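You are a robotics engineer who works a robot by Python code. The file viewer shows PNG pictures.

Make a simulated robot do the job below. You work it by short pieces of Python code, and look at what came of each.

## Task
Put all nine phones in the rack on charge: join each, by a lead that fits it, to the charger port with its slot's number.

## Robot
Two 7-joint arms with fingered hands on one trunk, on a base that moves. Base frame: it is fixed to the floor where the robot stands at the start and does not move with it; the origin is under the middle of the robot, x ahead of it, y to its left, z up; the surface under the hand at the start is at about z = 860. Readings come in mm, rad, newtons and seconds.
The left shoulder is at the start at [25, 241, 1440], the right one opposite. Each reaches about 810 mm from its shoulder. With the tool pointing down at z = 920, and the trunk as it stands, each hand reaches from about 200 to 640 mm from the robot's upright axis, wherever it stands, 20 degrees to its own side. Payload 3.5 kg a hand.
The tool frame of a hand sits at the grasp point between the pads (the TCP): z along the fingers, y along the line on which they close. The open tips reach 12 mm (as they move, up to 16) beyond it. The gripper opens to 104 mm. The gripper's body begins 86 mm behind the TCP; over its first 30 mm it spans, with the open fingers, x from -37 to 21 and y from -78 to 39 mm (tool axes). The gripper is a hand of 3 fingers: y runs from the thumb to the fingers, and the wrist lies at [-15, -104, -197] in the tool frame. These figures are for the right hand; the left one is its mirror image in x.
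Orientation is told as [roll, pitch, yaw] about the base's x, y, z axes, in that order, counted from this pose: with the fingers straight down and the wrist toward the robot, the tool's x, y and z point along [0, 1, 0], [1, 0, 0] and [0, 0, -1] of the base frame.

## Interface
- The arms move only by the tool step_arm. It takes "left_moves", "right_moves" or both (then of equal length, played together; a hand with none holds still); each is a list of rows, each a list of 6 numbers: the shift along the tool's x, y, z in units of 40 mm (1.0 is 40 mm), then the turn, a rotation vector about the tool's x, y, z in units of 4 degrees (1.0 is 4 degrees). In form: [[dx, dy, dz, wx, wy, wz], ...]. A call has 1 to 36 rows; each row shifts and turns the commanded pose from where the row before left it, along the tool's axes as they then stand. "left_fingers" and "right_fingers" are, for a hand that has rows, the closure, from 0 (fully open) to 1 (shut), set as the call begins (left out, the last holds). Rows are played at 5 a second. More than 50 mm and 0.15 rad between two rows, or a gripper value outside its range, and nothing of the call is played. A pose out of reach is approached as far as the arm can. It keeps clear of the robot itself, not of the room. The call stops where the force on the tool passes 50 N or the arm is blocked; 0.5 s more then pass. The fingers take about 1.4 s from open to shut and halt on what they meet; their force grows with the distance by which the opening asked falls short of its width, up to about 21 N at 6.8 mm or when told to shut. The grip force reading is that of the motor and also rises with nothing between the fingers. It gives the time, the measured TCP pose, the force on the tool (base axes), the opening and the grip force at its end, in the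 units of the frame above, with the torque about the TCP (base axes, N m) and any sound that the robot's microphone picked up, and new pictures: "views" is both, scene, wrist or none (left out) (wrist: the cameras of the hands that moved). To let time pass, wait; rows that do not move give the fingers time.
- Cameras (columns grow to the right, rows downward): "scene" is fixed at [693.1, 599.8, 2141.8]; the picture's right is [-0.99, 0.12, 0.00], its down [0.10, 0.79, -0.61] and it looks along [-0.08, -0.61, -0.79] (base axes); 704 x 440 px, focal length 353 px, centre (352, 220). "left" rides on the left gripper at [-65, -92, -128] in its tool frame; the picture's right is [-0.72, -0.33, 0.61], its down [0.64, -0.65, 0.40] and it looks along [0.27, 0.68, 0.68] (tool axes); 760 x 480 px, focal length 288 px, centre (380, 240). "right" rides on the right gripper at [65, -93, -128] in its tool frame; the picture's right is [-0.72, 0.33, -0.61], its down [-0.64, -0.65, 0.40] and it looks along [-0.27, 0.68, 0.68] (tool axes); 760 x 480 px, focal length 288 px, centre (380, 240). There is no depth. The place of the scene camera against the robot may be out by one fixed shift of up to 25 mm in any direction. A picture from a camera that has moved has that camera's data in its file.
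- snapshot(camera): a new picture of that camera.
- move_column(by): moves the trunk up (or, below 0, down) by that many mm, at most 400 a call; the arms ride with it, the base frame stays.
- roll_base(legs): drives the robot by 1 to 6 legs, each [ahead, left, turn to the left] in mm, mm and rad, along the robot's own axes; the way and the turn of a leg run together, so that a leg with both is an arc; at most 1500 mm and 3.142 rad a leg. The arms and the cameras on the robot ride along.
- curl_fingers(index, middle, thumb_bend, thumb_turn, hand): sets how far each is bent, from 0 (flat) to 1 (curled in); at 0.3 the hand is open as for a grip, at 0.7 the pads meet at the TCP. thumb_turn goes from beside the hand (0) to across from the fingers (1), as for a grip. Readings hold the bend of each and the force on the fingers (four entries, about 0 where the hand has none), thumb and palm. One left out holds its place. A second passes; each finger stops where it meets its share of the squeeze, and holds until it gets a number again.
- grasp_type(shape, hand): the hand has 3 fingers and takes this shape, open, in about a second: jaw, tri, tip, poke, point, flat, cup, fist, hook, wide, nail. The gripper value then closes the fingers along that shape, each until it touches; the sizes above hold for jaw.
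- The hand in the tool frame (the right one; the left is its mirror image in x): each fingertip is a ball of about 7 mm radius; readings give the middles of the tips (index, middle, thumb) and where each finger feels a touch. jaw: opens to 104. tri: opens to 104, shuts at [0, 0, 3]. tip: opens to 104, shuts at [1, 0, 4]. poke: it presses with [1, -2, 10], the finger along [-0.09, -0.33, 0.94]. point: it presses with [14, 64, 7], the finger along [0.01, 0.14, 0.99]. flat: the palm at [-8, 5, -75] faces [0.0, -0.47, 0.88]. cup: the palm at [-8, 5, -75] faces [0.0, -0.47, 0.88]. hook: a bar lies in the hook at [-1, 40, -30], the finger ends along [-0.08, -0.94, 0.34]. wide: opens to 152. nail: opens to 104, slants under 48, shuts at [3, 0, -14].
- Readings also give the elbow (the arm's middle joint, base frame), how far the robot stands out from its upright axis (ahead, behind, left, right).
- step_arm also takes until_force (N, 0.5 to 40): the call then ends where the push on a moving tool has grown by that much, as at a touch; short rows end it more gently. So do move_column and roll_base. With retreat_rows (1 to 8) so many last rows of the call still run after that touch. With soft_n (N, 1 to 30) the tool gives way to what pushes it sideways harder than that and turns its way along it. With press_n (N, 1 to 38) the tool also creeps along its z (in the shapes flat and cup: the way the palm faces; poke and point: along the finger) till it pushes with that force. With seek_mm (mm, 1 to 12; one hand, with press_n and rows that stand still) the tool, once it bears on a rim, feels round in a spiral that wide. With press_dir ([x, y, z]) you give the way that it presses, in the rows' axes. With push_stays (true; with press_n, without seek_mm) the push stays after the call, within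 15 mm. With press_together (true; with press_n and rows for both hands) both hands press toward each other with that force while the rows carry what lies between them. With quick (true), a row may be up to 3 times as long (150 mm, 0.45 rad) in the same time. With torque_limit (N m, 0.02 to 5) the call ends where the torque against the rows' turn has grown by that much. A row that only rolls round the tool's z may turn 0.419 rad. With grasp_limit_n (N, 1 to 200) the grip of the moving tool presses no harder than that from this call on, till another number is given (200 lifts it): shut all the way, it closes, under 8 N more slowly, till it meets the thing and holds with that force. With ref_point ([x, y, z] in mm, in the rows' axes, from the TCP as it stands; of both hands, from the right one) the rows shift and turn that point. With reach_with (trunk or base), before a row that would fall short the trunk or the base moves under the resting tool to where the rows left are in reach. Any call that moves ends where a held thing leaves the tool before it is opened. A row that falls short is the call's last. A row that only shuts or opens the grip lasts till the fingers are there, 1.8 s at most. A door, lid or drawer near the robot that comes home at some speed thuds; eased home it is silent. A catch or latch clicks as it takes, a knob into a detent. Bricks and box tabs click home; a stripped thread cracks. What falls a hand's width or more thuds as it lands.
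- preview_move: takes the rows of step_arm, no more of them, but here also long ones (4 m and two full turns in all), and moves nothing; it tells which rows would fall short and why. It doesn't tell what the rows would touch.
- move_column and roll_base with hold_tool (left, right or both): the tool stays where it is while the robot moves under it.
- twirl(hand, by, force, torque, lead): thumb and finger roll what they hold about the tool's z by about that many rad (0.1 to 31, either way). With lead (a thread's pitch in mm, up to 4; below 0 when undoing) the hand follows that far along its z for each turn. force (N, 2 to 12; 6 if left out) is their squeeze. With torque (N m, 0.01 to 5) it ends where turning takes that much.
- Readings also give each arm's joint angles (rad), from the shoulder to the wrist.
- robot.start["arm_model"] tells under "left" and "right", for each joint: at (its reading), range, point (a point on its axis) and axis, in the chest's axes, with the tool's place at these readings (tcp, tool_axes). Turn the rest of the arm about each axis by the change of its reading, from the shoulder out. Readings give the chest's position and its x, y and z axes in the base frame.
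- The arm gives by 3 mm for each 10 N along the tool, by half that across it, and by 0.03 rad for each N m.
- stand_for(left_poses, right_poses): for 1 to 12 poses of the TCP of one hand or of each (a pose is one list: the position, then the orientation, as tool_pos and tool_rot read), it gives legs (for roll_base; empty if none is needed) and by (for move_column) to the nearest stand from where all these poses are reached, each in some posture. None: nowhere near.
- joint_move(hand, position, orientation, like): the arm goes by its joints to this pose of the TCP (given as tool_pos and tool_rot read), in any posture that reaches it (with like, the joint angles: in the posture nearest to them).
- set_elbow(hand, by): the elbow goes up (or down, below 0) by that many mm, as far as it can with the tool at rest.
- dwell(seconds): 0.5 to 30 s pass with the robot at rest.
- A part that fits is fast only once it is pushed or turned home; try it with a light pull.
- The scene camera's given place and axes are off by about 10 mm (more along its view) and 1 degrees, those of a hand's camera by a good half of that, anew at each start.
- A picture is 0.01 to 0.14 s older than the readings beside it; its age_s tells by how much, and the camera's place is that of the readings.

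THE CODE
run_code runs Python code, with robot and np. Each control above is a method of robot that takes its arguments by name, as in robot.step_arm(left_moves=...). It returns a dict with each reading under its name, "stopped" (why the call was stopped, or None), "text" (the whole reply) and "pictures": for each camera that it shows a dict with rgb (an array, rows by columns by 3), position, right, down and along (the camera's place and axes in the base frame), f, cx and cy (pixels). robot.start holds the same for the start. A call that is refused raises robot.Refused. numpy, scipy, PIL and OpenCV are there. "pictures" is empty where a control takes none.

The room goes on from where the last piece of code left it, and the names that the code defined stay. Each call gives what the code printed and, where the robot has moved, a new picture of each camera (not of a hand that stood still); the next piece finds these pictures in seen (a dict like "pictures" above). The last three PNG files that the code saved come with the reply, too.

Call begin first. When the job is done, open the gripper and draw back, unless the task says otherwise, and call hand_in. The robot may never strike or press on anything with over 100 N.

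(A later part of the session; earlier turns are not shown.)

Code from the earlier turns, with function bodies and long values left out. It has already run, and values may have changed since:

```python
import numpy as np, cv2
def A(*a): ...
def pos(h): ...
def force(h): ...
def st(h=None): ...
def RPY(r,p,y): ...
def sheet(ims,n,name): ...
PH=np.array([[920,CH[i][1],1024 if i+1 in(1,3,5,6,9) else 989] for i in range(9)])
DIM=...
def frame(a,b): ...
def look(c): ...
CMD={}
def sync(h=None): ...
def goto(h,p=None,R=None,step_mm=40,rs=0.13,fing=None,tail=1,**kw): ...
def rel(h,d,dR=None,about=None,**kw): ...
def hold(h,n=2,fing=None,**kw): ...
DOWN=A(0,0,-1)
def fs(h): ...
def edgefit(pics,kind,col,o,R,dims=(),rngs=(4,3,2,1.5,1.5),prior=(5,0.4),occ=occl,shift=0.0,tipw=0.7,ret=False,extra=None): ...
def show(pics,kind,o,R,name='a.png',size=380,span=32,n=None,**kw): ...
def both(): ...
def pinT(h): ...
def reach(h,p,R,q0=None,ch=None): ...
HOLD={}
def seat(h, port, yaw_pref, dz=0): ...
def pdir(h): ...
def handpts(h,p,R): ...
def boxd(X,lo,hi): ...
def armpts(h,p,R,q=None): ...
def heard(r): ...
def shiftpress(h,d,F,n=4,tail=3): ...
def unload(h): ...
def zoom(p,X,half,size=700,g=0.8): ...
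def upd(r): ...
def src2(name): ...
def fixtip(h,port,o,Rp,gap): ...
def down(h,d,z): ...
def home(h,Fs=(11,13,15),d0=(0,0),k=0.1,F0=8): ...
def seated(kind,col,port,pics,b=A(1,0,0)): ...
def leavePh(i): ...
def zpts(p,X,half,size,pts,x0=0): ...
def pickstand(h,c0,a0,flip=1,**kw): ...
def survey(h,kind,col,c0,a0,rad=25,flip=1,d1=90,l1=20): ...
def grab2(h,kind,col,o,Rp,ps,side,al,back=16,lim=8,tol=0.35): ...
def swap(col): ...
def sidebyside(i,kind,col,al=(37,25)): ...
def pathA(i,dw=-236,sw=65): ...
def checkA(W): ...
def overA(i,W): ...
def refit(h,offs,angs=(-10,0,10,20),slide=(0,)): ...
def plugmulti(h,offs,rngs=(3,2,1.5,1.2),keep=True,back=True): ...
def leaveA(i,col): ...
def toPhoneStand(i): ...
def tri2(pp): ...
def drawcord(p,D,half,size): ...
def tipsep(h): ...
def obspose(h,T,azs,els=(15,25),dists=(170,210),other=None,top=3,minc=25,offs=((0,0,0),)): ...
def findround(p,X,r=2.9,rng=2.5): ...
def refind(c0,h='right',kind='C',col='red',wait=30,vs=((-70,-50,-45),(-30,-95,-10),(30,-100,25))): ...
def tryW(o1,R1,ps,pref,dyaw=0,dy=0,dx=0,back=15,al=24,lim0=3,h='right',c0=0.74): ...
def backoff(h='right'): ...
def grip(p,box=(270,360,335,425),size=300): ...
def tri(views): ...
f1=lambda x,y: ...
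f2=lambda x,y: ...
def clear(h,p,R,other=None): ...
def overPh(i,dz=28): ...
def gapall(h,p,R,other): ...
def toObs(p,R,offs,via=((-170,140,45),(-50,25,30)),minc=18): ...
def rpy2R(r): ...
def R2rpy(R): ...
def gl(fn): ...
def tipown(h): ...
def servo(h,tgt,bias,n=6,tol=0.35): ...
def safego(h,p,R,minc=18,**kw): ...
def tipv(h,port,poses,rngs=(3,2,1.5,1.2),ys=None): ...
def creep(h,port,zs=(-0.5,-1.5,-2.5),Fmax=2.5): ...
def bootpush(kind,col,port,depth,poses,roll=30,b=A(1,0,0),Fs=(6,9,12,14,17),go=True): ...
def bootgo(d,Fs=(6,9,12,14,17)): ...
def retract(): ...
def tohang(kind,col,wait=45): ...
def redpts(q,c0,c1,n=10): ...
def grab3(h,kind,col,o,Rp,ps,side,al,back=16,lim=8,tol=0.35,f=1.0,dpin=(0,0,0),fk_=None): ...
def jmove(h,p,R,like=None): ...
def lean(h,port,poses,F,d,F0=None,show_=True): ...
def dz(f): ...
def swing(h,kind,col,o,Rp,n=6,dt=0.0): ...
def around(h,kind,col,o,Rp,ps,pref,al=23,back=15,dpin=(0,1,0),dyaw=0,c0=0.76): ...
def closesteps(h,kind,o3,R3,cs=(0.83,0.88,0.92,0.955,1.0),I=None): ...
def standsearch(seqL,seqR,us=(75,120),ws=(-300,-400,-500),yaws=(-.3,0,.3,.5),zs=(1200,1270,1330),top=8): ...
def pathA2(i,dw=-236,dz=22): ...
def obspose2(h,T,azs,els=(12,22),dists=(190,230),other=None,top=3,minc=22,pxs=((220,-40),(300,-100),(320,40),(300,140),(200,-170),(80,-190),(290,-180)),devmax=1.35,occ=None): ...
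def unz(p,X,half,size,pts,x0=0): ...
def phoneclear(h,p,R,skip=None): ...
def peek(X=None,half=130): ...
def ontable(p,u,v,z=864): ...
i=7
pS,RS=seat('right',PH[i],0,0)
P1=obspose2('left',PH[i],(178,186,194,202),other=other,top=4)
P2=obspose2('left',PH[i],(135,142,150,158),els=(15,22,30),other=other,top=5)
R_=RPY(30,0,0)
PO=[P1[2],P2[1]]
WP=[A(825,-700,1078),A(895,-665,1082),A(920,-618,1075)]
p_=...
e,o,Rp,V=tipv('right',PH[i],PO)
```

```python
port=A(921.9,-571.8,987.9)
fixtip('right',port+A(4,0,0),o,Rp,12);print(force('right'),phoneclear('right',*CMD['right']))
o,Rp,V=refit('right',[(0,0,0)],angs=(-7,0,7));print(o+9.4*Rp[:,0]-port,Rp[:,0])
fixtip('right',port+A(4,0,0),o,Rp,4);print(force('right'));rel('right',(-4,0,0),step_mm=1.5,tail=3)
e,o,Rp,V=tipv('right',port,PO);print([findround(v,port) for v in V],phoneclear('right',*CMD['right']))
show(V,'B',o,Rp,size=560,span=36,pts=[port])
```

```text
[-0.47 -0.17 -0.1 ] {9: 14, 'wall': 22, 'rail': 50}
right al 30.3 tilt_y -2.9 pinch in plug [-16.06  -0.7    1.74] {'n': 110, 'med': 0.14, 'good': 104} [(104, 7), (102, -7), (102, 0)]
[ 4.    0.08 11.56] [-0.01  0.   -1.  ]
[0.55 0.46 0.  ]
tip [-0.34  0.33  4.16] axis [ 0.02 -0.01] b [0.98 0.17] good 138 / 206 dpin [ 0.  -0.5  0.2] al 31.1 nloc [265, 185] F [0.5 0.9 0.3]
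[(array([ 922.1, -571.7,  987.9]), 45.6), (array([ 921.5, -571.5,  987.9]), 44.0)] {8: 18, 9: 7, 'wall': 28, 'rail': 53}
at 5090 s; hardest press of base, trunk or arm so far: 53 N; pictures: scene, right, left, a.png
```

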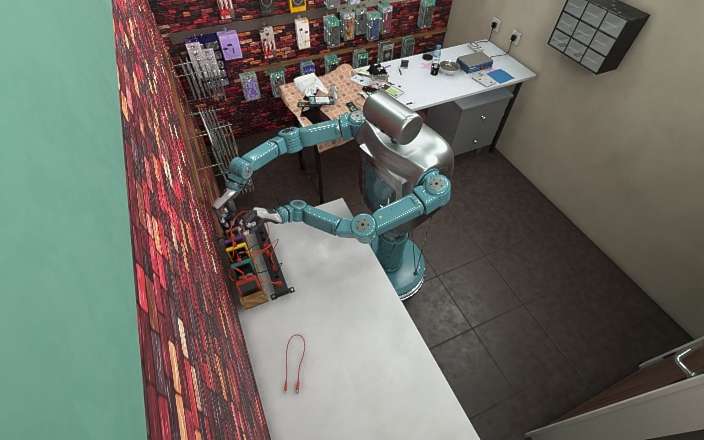

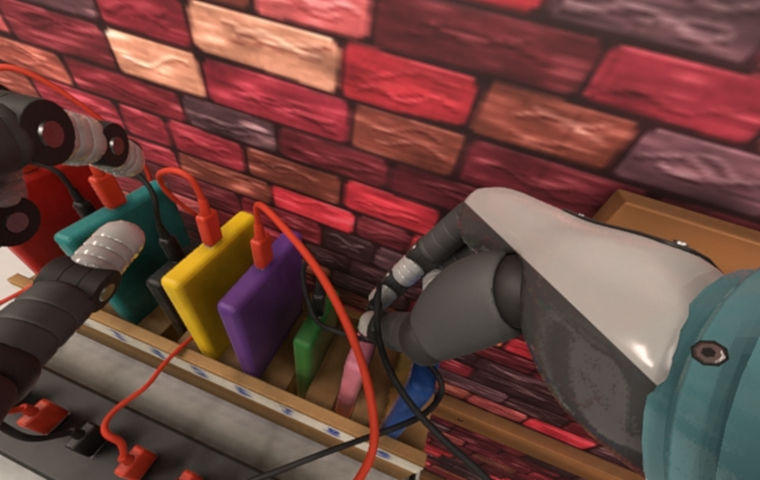

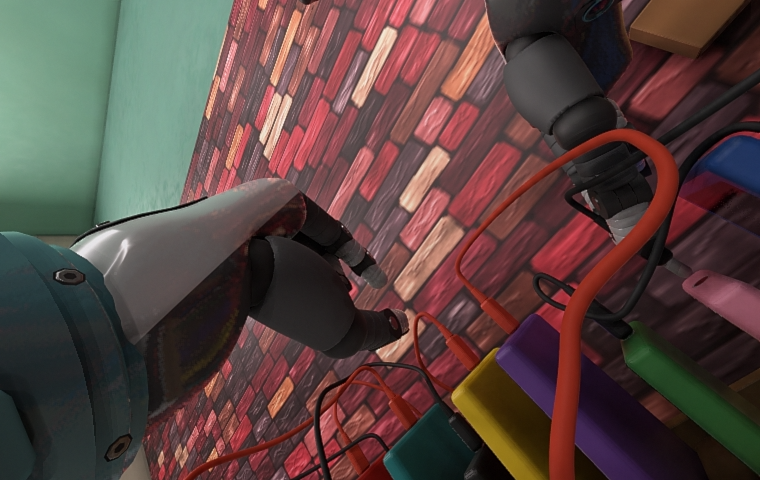

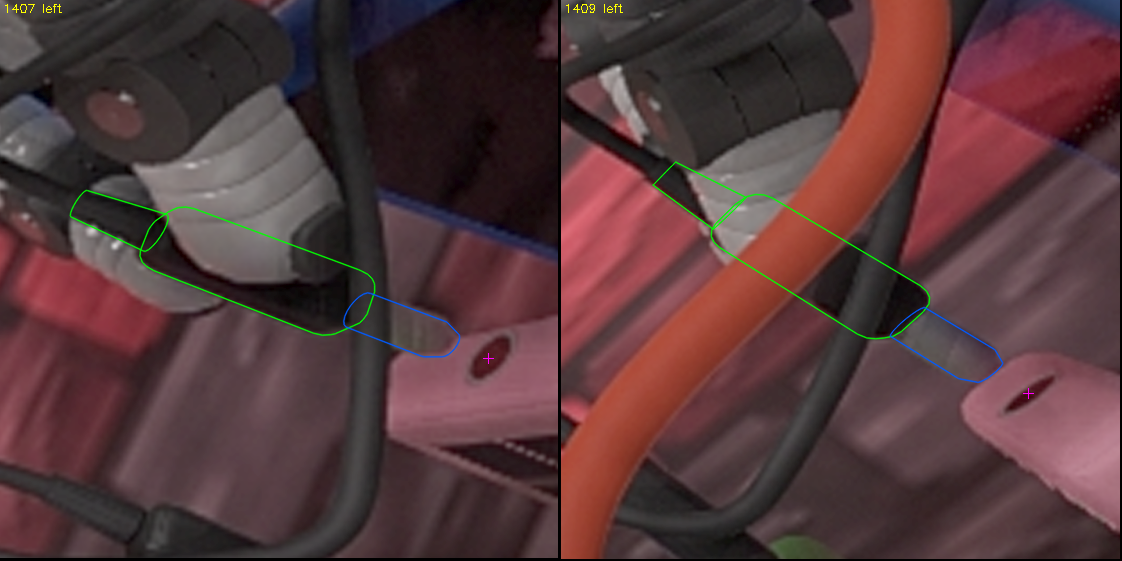

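```python
t,_=tipown('right');bias=port+e-t;print('bias',bias)
port=A(921.8,-571.6,987.9)
servo('right',port+A(0,0,1.5),bias)
creep('right',port-bias,zs=(-0.5,-1.5,-2.5))
e,o,Rp,V=tipv('right',port,PO);print([findround(v,port) for v in V])
show(V,'B',o,Rp,size=560,span=30,pts=[port])
```

```text
bias [-0.02 -0.11 -0.04]
  servo [-0.23  0.12  2.68] [0.5 0.9 0.3]
  servo [-0.33  0.04  0.38] [ 0.8  0.1 -0.3]
  creep [-0.33 -1.02 -0.21] [0.2 0.7 0.1]
  creep [-0.08 -0.17 -0.79] [-1.4 -0.4  1.6]
  creep [-0.22  0.42 -1.94] [-0.6  0.2  2.4]
tip [ 0.17  0.07 -1.6 ] axis [ 0.   -0.03] b [0.98 0.21] good 148 / 178 dpin [ 0.1  0.8 -0.4] al 31.9 nloc [176, 254] F [-0.5 -0.5  2.3]
[(array([ 921.6, -570.7,  987.9]), 23.1), (array([ 922.1, -570.7,  987.9]), 19.8)]
at 5097 s; hardest press of base, trunk or arm so far: 53 N; pictures: scene, right, left, a.png
```

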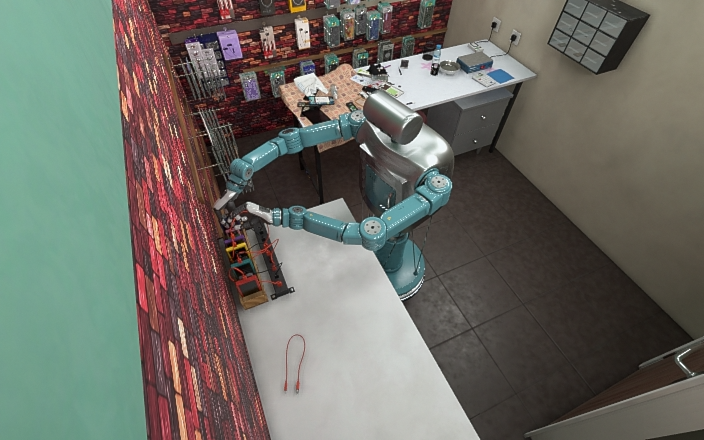

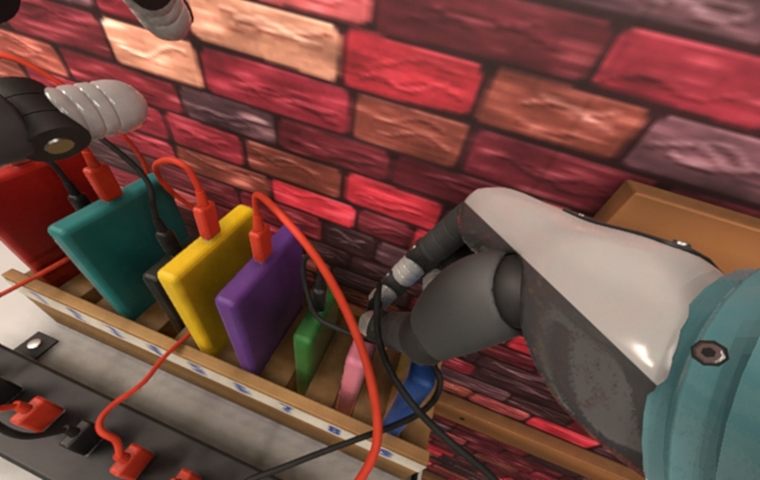

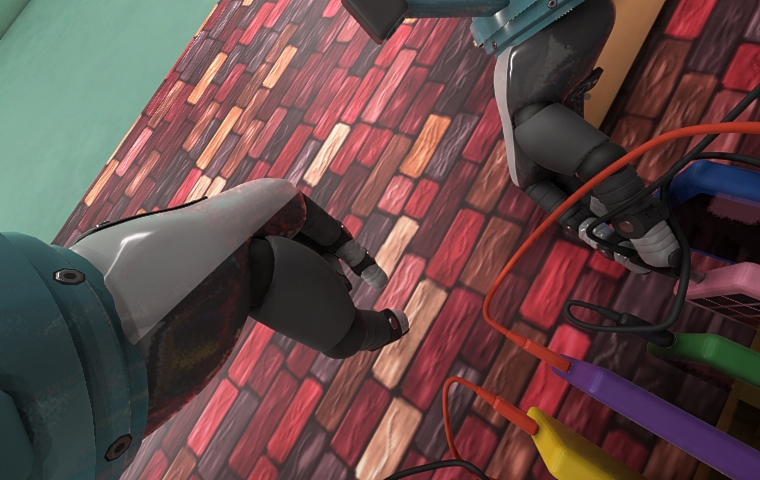

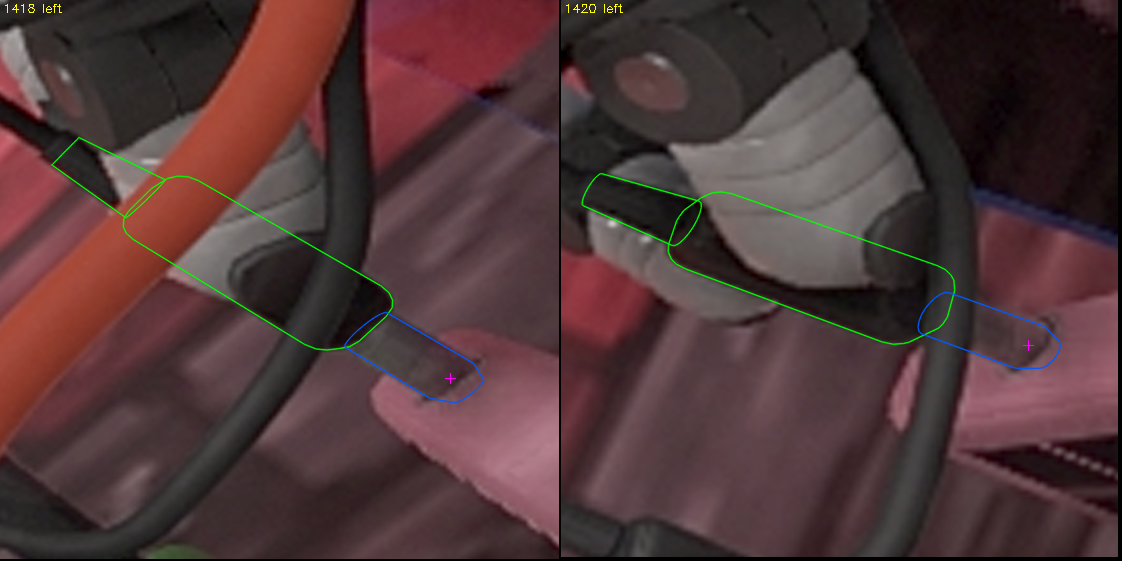

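```python
sync('right');hold('right',4,press_n=2.5,press_dir=pdir('right'))
r=home('right',Fs=(4,5.5),F0=2.5,d0=(0,-0.2))
hold('right',3,1.0,grasp_limit_n=10,press_n=5,press_dir=pdir('right'));fs('right')
r=home('right',Fs=(7,9),F0=5,d0=(0,0.3))
refit('right',[(0,0,0)],angs=(-7,0,7),slide=(0,-3))
e,o,Rp,V=tipv('right',port,PO);fs('right');print(tipsep('right'),r)
show(V,'B',o,Rp,size=560,span=30,pts=[port])
```

```text
push 4 F [-0.  -0.8  3.1] pos [ 920.3 -574.5 1013.3] None
push 5.5 F [-0.9 -0.6  5.1] pos [ 921.7 -574.8 1010.8] None
right w 3.5 gf 10.1 ff [10.3, 0.0, 0.0, 0.0, 10.5, 0.0] tips [[1.1, 9.6, 3.2], [-9.1, -2.6, -57.9], [-1.0, -9.8, 2.8]] touch ['right_touch: [[1.3, 4.5, 3.5], -, [-0.1, -4.1, 3.1]]'] F [-0.4 -0.6  5.1]
push 7 F [ 0.3 -0.5  6.9] pos [ 921.  -575.5 1010.7] None
push 9 F [-1.4 -1.2  8.9] pos [ 922.2 -576.4 1009.7] None
right al 28.9 tilt_y -4.6 pinch in plug [-14.11  -2.16   1.55] {'n': 83, 'med': 0.14, 'good': 74} [(74, 0), (73, -7), (73, -7), (73, 7), (58, 0), (58, 7)]
tip [-0.63  1.38 -4.89] axis [-0.04  0.03] b [0.98 0.17] good 107 / 132 dpin [-0.2 -0.3  0.5] al 28.8 nloc [297, 172] F [-0.1 -0.2  8.7]
right w 3.6 gf 9.7 ff [10.8, 0.0, 0.1, 0.0, 11.5, 0.0] tips [[0.6, 7.7, 3.7], [-9.1, -2.6, -57.9], [0.4, -10.2, 3.1]] touch ['right_touch: [[1.1, 4.6, 3.7], -, [1.3, -4.5, 2.9]]'] F [-0.1 -0.2  8.7]
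17.911169699380327 False
at 5108 s; hardest press of base, trunk or arm so far: 53 N; pictures: scene, right, left, a.png
```

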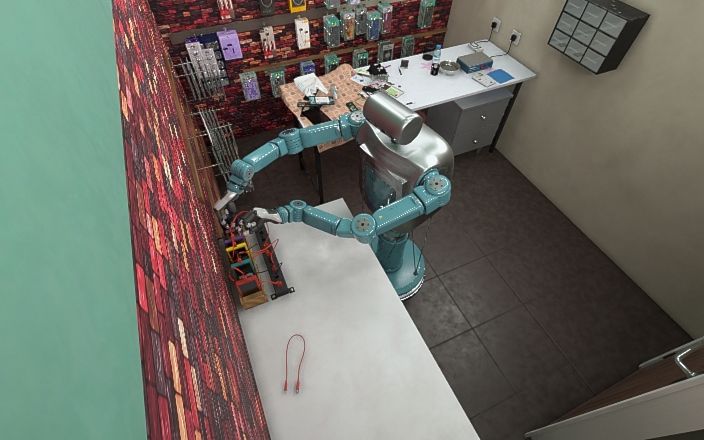

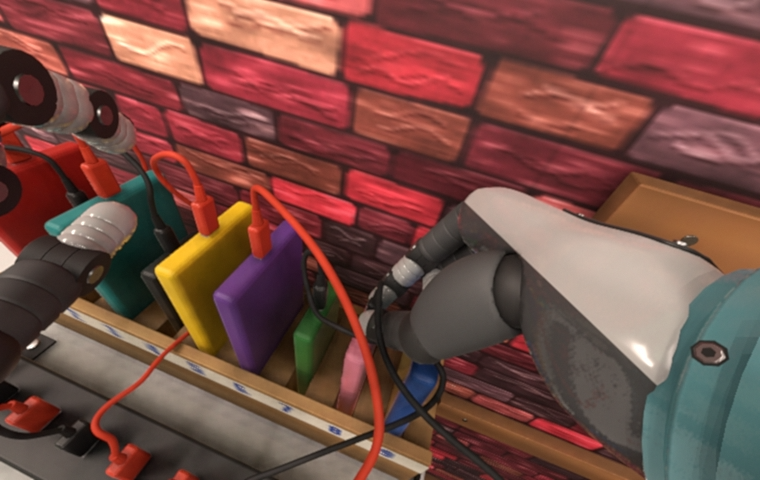

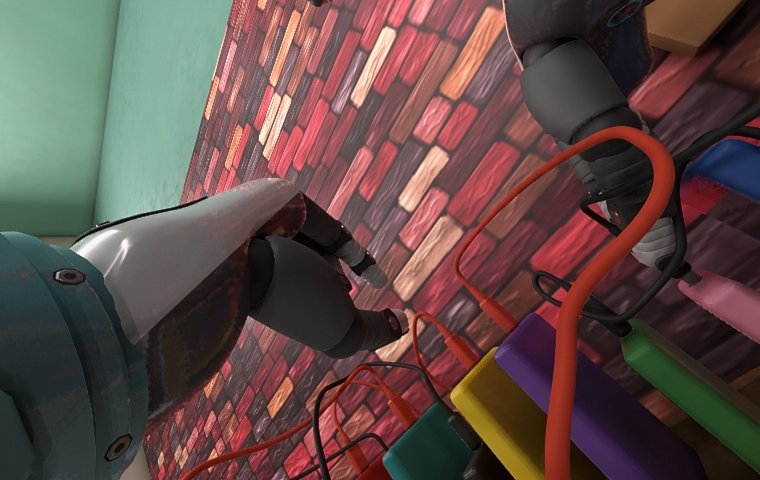

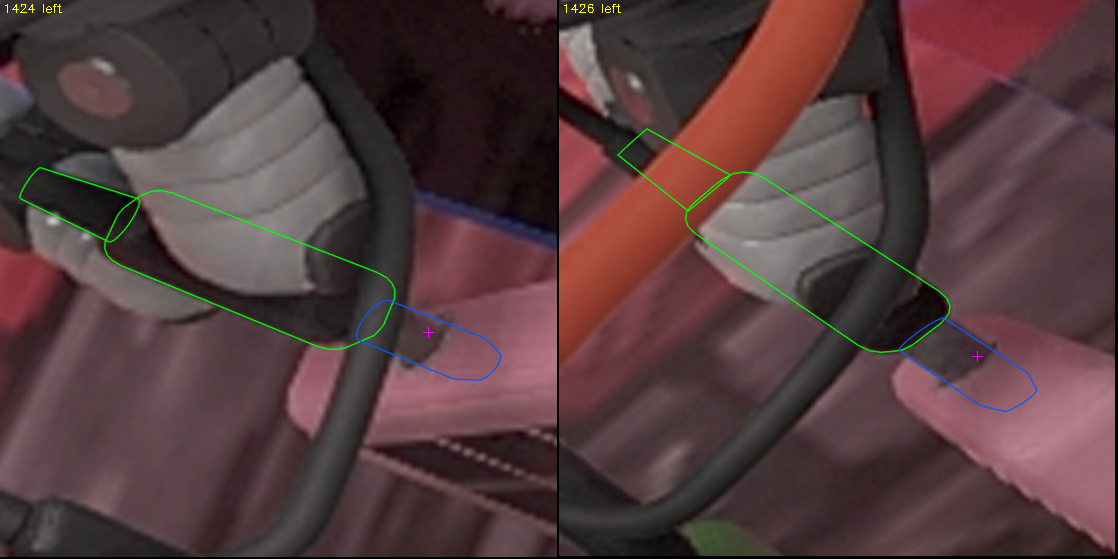

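```python
r=shiftpress('right',A(-0.5,0.7,0),9,n=3,tail=3);print(force('right'),pos('right'),heard(r))
d,o2,R2=bootpush('B','black',port+A(0,0.7,0),5.0,PO,roll=28);fs('right')
```

```text
[-0.27 -0.55  9.1 ] [ 921.86 -575.97 1009.2 ] []
plug [-6.51  0.4   5.69] [ 0.06  0.   -1.  ] {'n': 170, 'med': 0.1, 'good': 161}
corr [-7.35 -0.62 -0.42]
right w 24.9 gf 0.1 ff [0.0, 0.0, 0.0, 0.0, 0.1, 0.0] tips [[0.6, 18.6, 3.7], [-9.2, -3.6, -47.9], [-0.1, -19.7, 2.7]] touch [] F [ 0.3  0.7 -0.3]
at 5125 s; hardest press of base, trunk or arm so far: 53 N; pictures: scene, right, left, a.png
```

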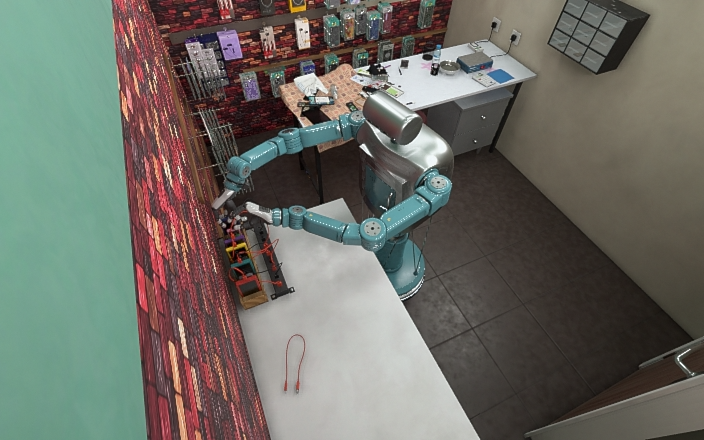

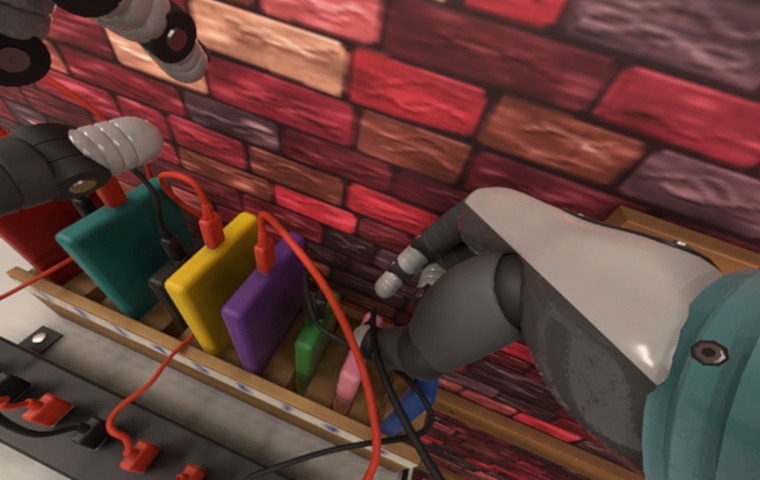

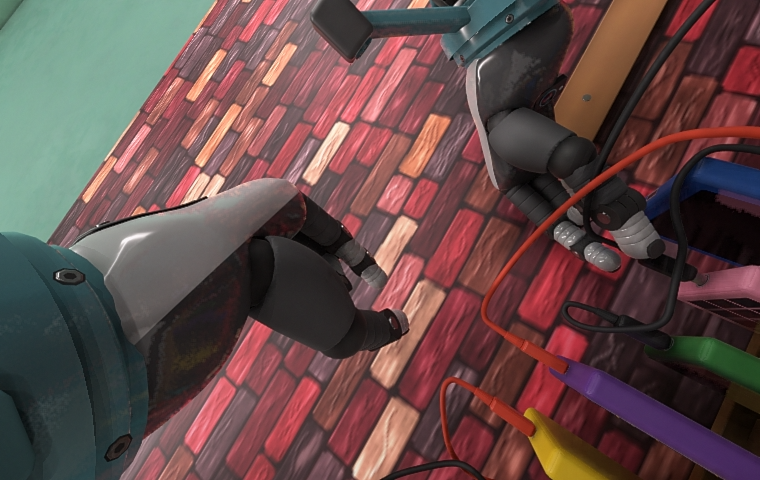

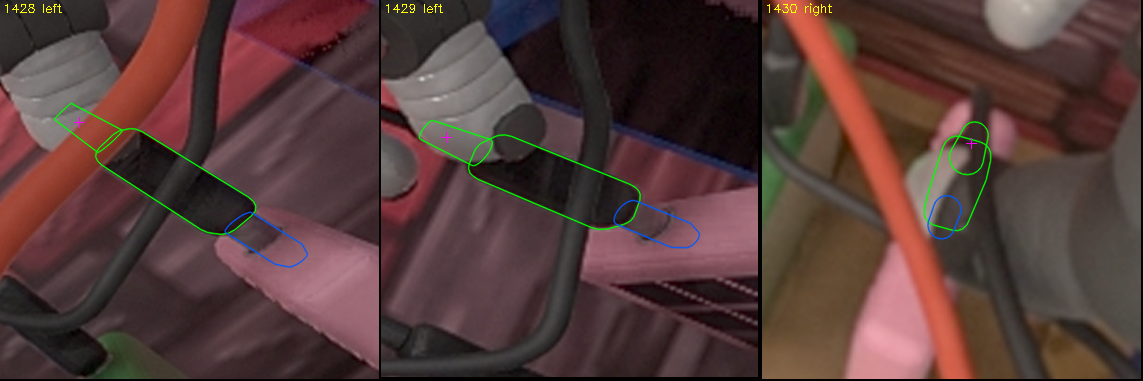

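```python
hold('right',4,0.88,grasp_limit_n=3);sync('right');fs('right')
def bootfit(kind,col,port,depth,poses,o0=None,b=A(1,0,0)):
    h='right';D=DIM[kind];V=[]
    if np.linalg.norm(CMD['left'][0]-poses[-1][0])<np.linalg.norm(CMD['left'][0]-poses[0][0]):poses=poses[::-1]
    for p_,R_ in poses:
        if np.linalg.norm(CMD['left'][0]-p_)>3:safego('left',p_,R_)
        V.append(look('left'))
    me=look(h);V.append(me)
    o2,R2,i2=edgefit(V,kind,col,port+A(0,0,D['l']-depth) if o0 is None else o0,frame(DOWN,b),prior=(2.5,0.08),rngs=(6,4,3,2,1.5,1.2),tipw=0);print('plug',o2-port,R2[:,0],i2)
    G=o2-R2[:,0]*(D['L']+5.5);d=G-(me['vt'][0]+me['vt'][1]@(pinT(h)+A(0,0.5,0)));print('corr',d)
    show(V,kind,o2,R2,size=420,span=34,pts=[G,port]);return d,o2,R2
d,o2,R2=bootfit('B','black',port,4.5,PO)
```

```text
right w 10.5 gf 0.1 ff [0.0, 0.0, 0.0, 0.1, 0.0, 0.1] tips [[1.2, 13.3, 4.1], [-9.2, -3.6, -47.9], [0.3, -14.0, 3.1]] touch [] F [ 0.6  0.9 -0.7]
plug [-0.34  1.02  4.42] [-0.01  0.   -1.  ] {'n': 175, 'med': 0.1, 'good': 169}
corr [ 0.85 -0.58 -1.68]
at 5137 s; hardest press of base, trunk or arm so far: 53 N; pictures: scene, right, left, a.png
```

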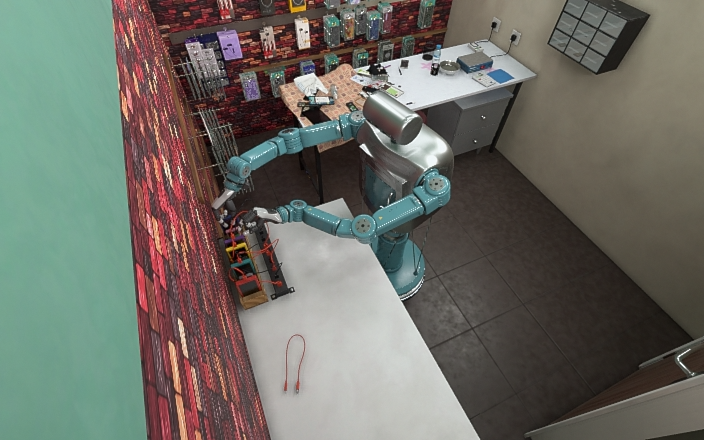

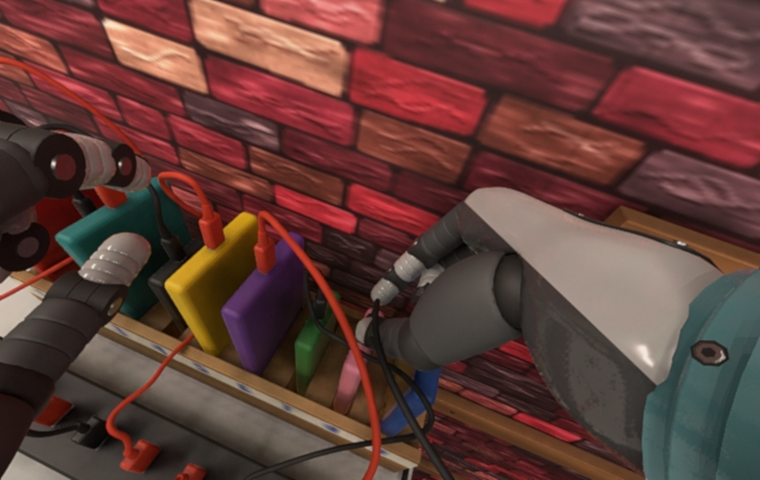

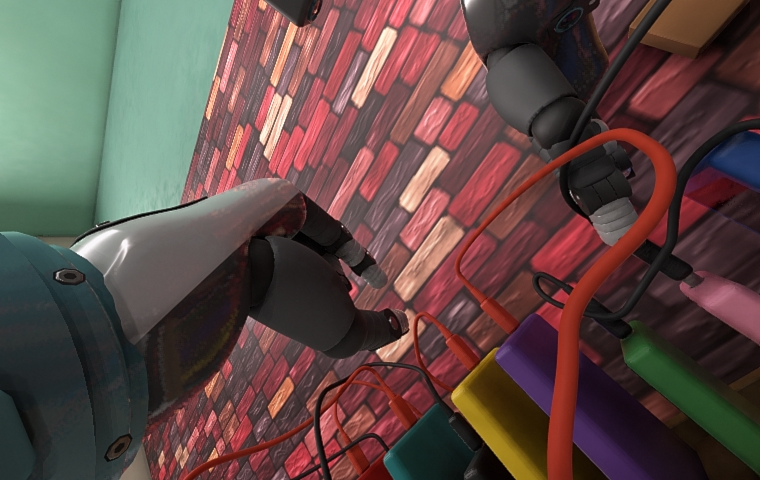

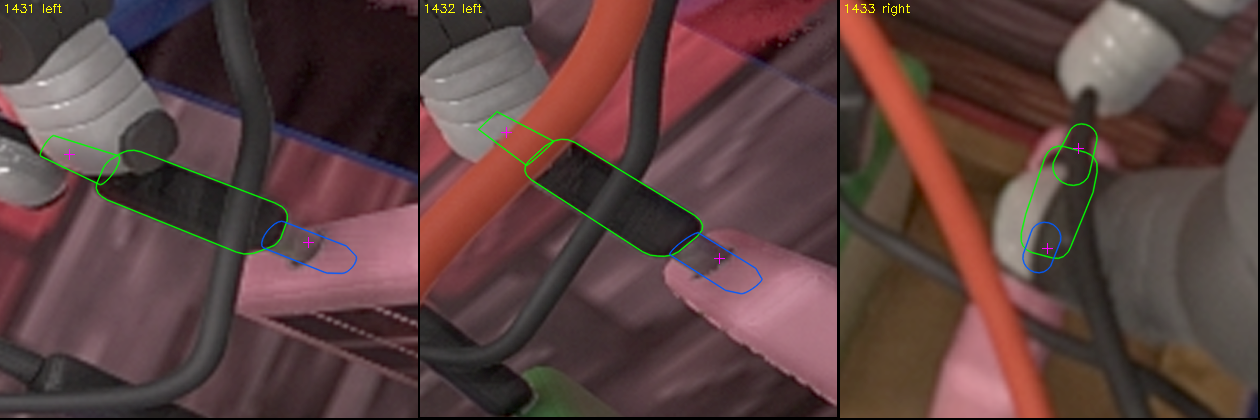

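```python
r=bootgo(d);print(r);fs('right')
a,b=both();o1=seated('B','black',port,[a,b])
```

```text
right w 0.0 gf 4.3 ff [5.1, 0.0, 0.0, 0.0, 5.0, 0.1] tips [[1.2, 5.5, 5.1], [-8.8, -2.6, -54.3], [-0.2, -9.1, 4.2]] touch ['right_touch: [[1.1, 2.6, 5.8], -, [1.2, -3.7, 4.6]]'] F [-0.4 -0.1  1.1]
push 6 F [ 0.1 -0.6  5.4] pos [ 923.3 -574.1 1024.4] None
push 9 F [ 0.1 -0.4  7.6] pos [ 923.6 -574.6 1023.8] None
push 12 F [-0.8  0.2 11.4] pos [ 923.2 -574.1 1023.3] None
SOUND ['heard: snap']
push 14 F [-0.9 -0.   9.2] pos [ 923.4 -574.2 1019. ] None
True
right w 0.0 gf 9.4 ff [12.0, 0.0, 0.0, 0.0, 12.5, 0.0] tips [[0.8, 5.1, 5.2], [-9.4, -2.9, -59.1], [1.4, -7.3, 3.9]] touch ['right_touch: [[1.9, 2.2, 5.5], -, [0.5, -4.2, 5.8]]'] F [-1.  -1.7  9.4]
seated [-7.88  1.74  2.1 ] [ 0.17 -0.06] {'n': 94, 'med': 0.12, 'good': 94}
at 5152 s; hardest press of base, trunk or arm so far: 53 N; pictures: scene, right, a.png
```

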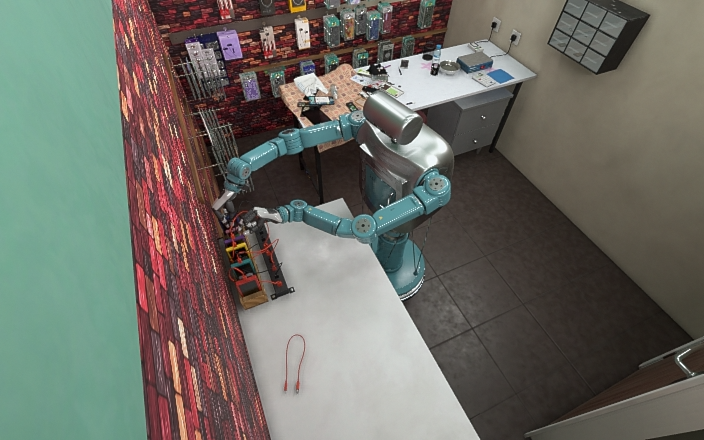

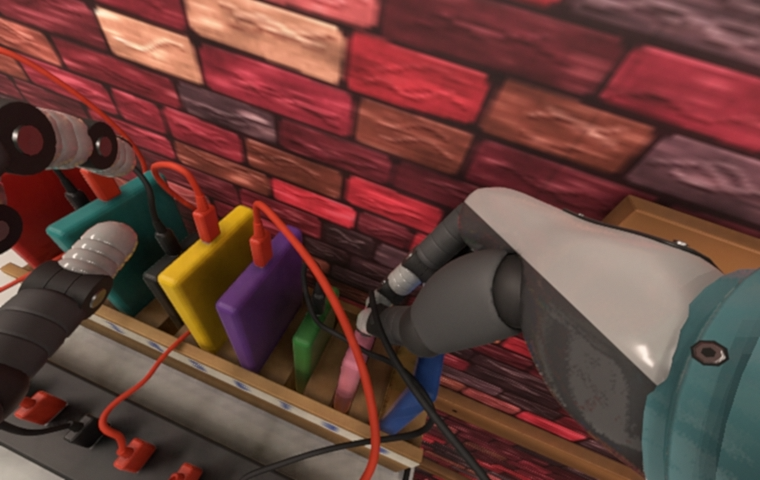

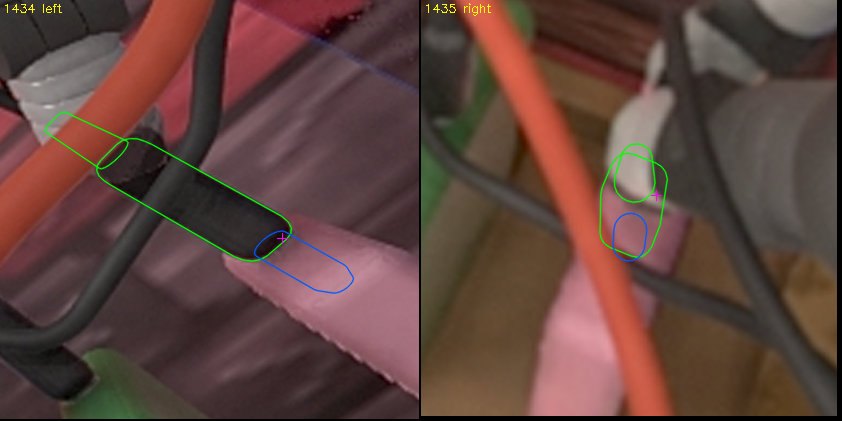

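```python
sync('right');r=hold('right',5,press_n=13,press_dir=pdir('right'));print(pos('right'),force('right'),heard(r));sync('right')
unload('right');hold('right',3,0.89);sync('right');I=[]
for d_,s_ in(((1,-11,6),2.5),((1,-10,14),3)):
    r=rel('right',d_,step_mm=s_,until_force=1.5);a,b=both();I+= [zoom(a,PH[i]+A(0,-10,30),110,450),zoom(b,PH[i]+A(0,-10,30),110,450)]
    if r['stopped']:break
fs('right');print(pos('right'),phoneclear('right',*CMD['right']));sheet(I,4,'a.png')
```

```text
[ 923.26 -574.4  1018.6 ] [ 0.35 -0.94 13.9 ] []
SHORT right [-0.27 -1.28 -9.43] stops so far: 2
right w 11.6 gf 0.0 ff [0.1, 0.0, 0.0, 0.0, 0.0, 0.1] tips [[0.0, 12.6, 4.4], [-8.9, -3.8, -47.4], [-0.1, -13.6, 2.6]] touch [] F [-0.  -0.1 -0.3]
[ 924.62 -594.92 1037.2 ] {9: 5, 'wall': 22, 'rail': 34}
at 5166 s; hardest press of base, trunk or arm so far: 53 N; pictures: scene, right, a.png
```

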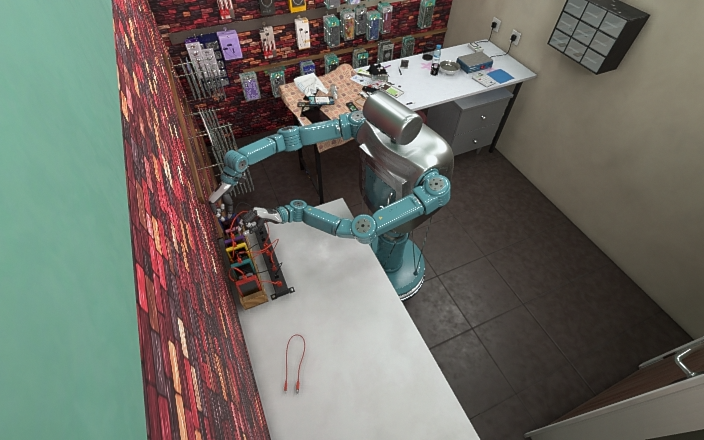

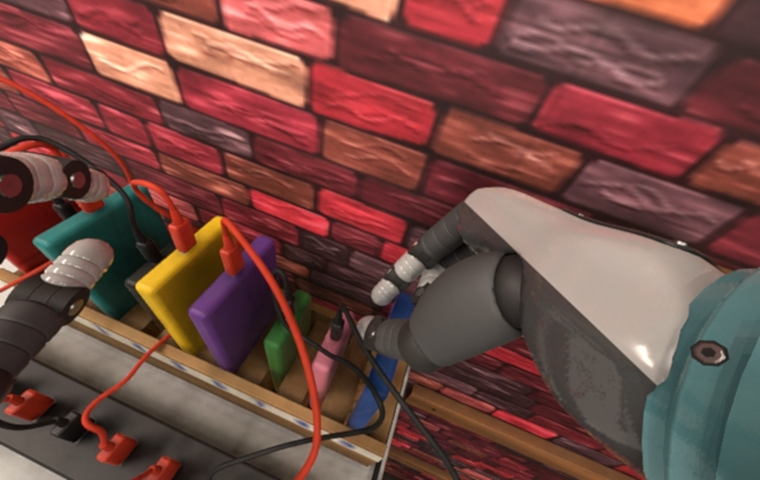

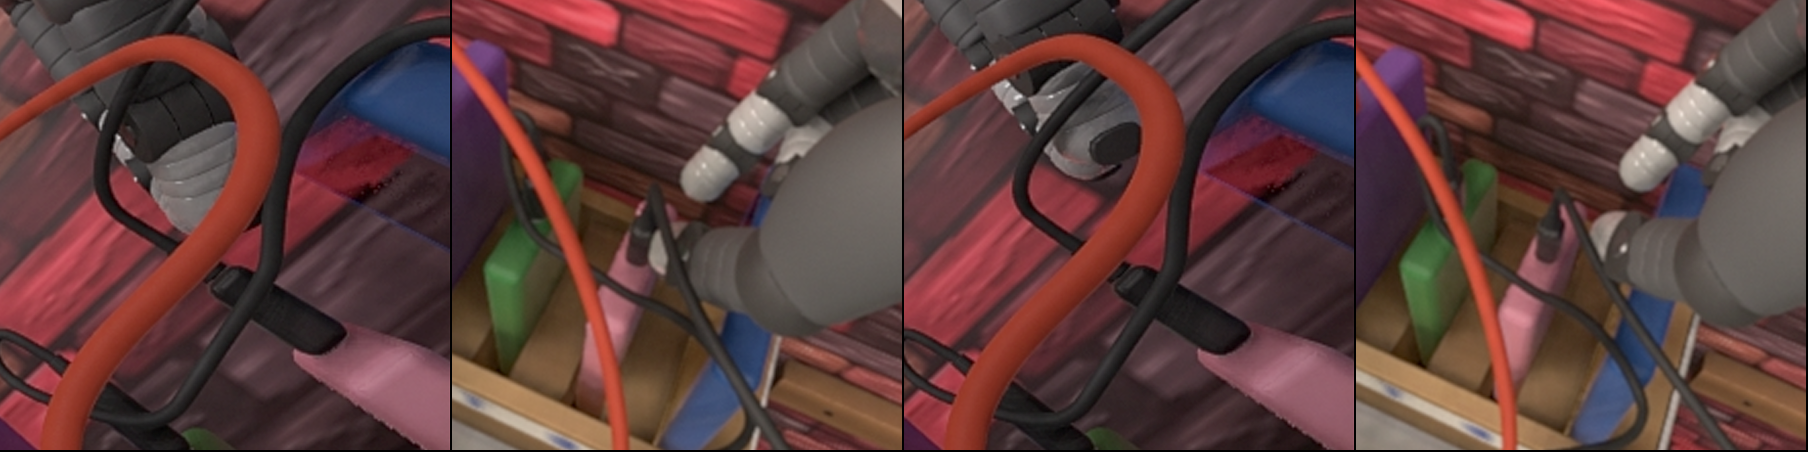

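```python
for d_,s_ in(((2,-12,22),4),((-2,-20,28),6)):
    r=rel('right',d_,step_mm=s_,until_force=1.5)
    if r['stopped']:break
fs('right');print(pos('right'),phoneclear('right',*CMD['right']))
V=[look('left')];safego('left',*PO[1]);V.append(look('left'));V.append(look('right'))
o1=seated('B','black',port,V);V8=list(V)
```

```text
right w 11.6 gf 0.2 ff [0.1, 0.0, 0.0, 0.1, 0.0, 0.0] tips [[0.0, 12.6, 4.4], [-8.9, -3.8, -47.4], [-0.1, -13.6, 2.6]] touch [] F [-0.4 -0.4  0.1]
[ 926.27 -627.61 1088.  ] {'wall': 22, 'rail': 31}
seated [-0.21 -0.8  -0.11] [ 0.01 -0.  ] {'n': 262, 'med': 0.17, 'good': 243}
at 5172 s; hardest press of base, trunk or arm so far: 53 N; pictures: scene, right, left, a.png
```

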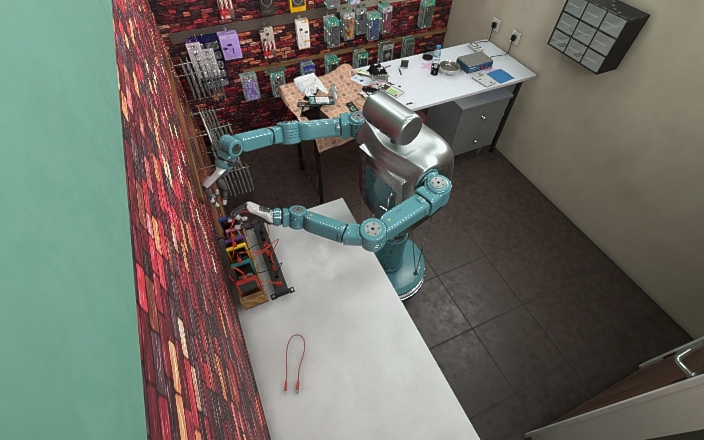

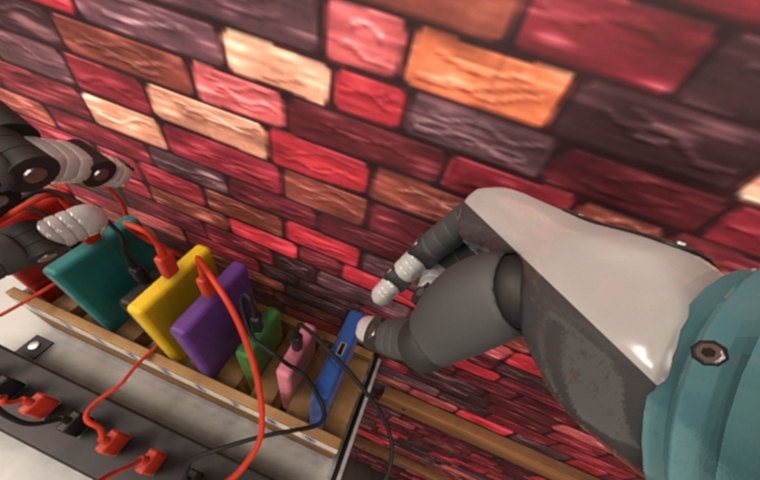

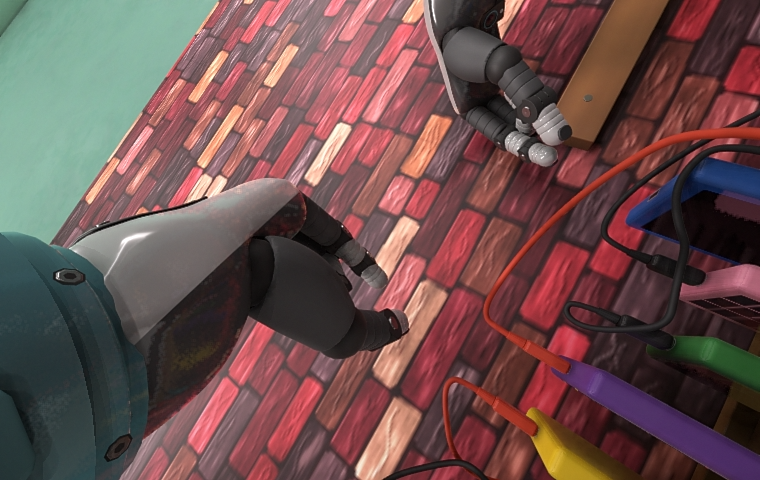

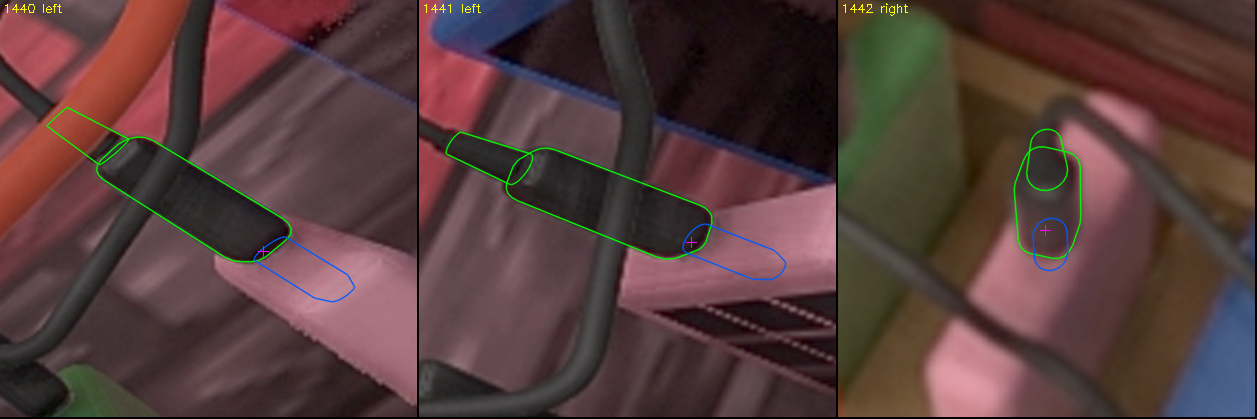

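```python
p,R=CMD['left'];safego('left',p+A(-80,40,35),R,tail=0)
safego('left',A(620,-390,1130),RPY(-15,-20,10),step_mm=20,tail=0)
p,R=CMD['right'];goto('right',p+A(-45,-35,30),R,step_mm=12,tail=0,until_force=2.5);goto('right',A(800,-730,1120),RPY(25,0,0),step_mm=15,tail=3);V8.append(look('right'))
goto('left',A(660,-510,1080),RPY(-15,-25,0),step_mm=20,tail=3);V8.append(look('left'))
goto('right',A(730,-760,1040),RPY(25,-20,0),step_mm=15,tail=3);V8.append(look('right'))
Xc=A(850,-610,985)
sheet([zoom(v,Xc,125,600) for v in V8[3:]],3,'a.png')
```

```text
at 5186 s; hardest press of base, trunk or arm so far: 53 N; pictures: scene, right, left, a.png
```

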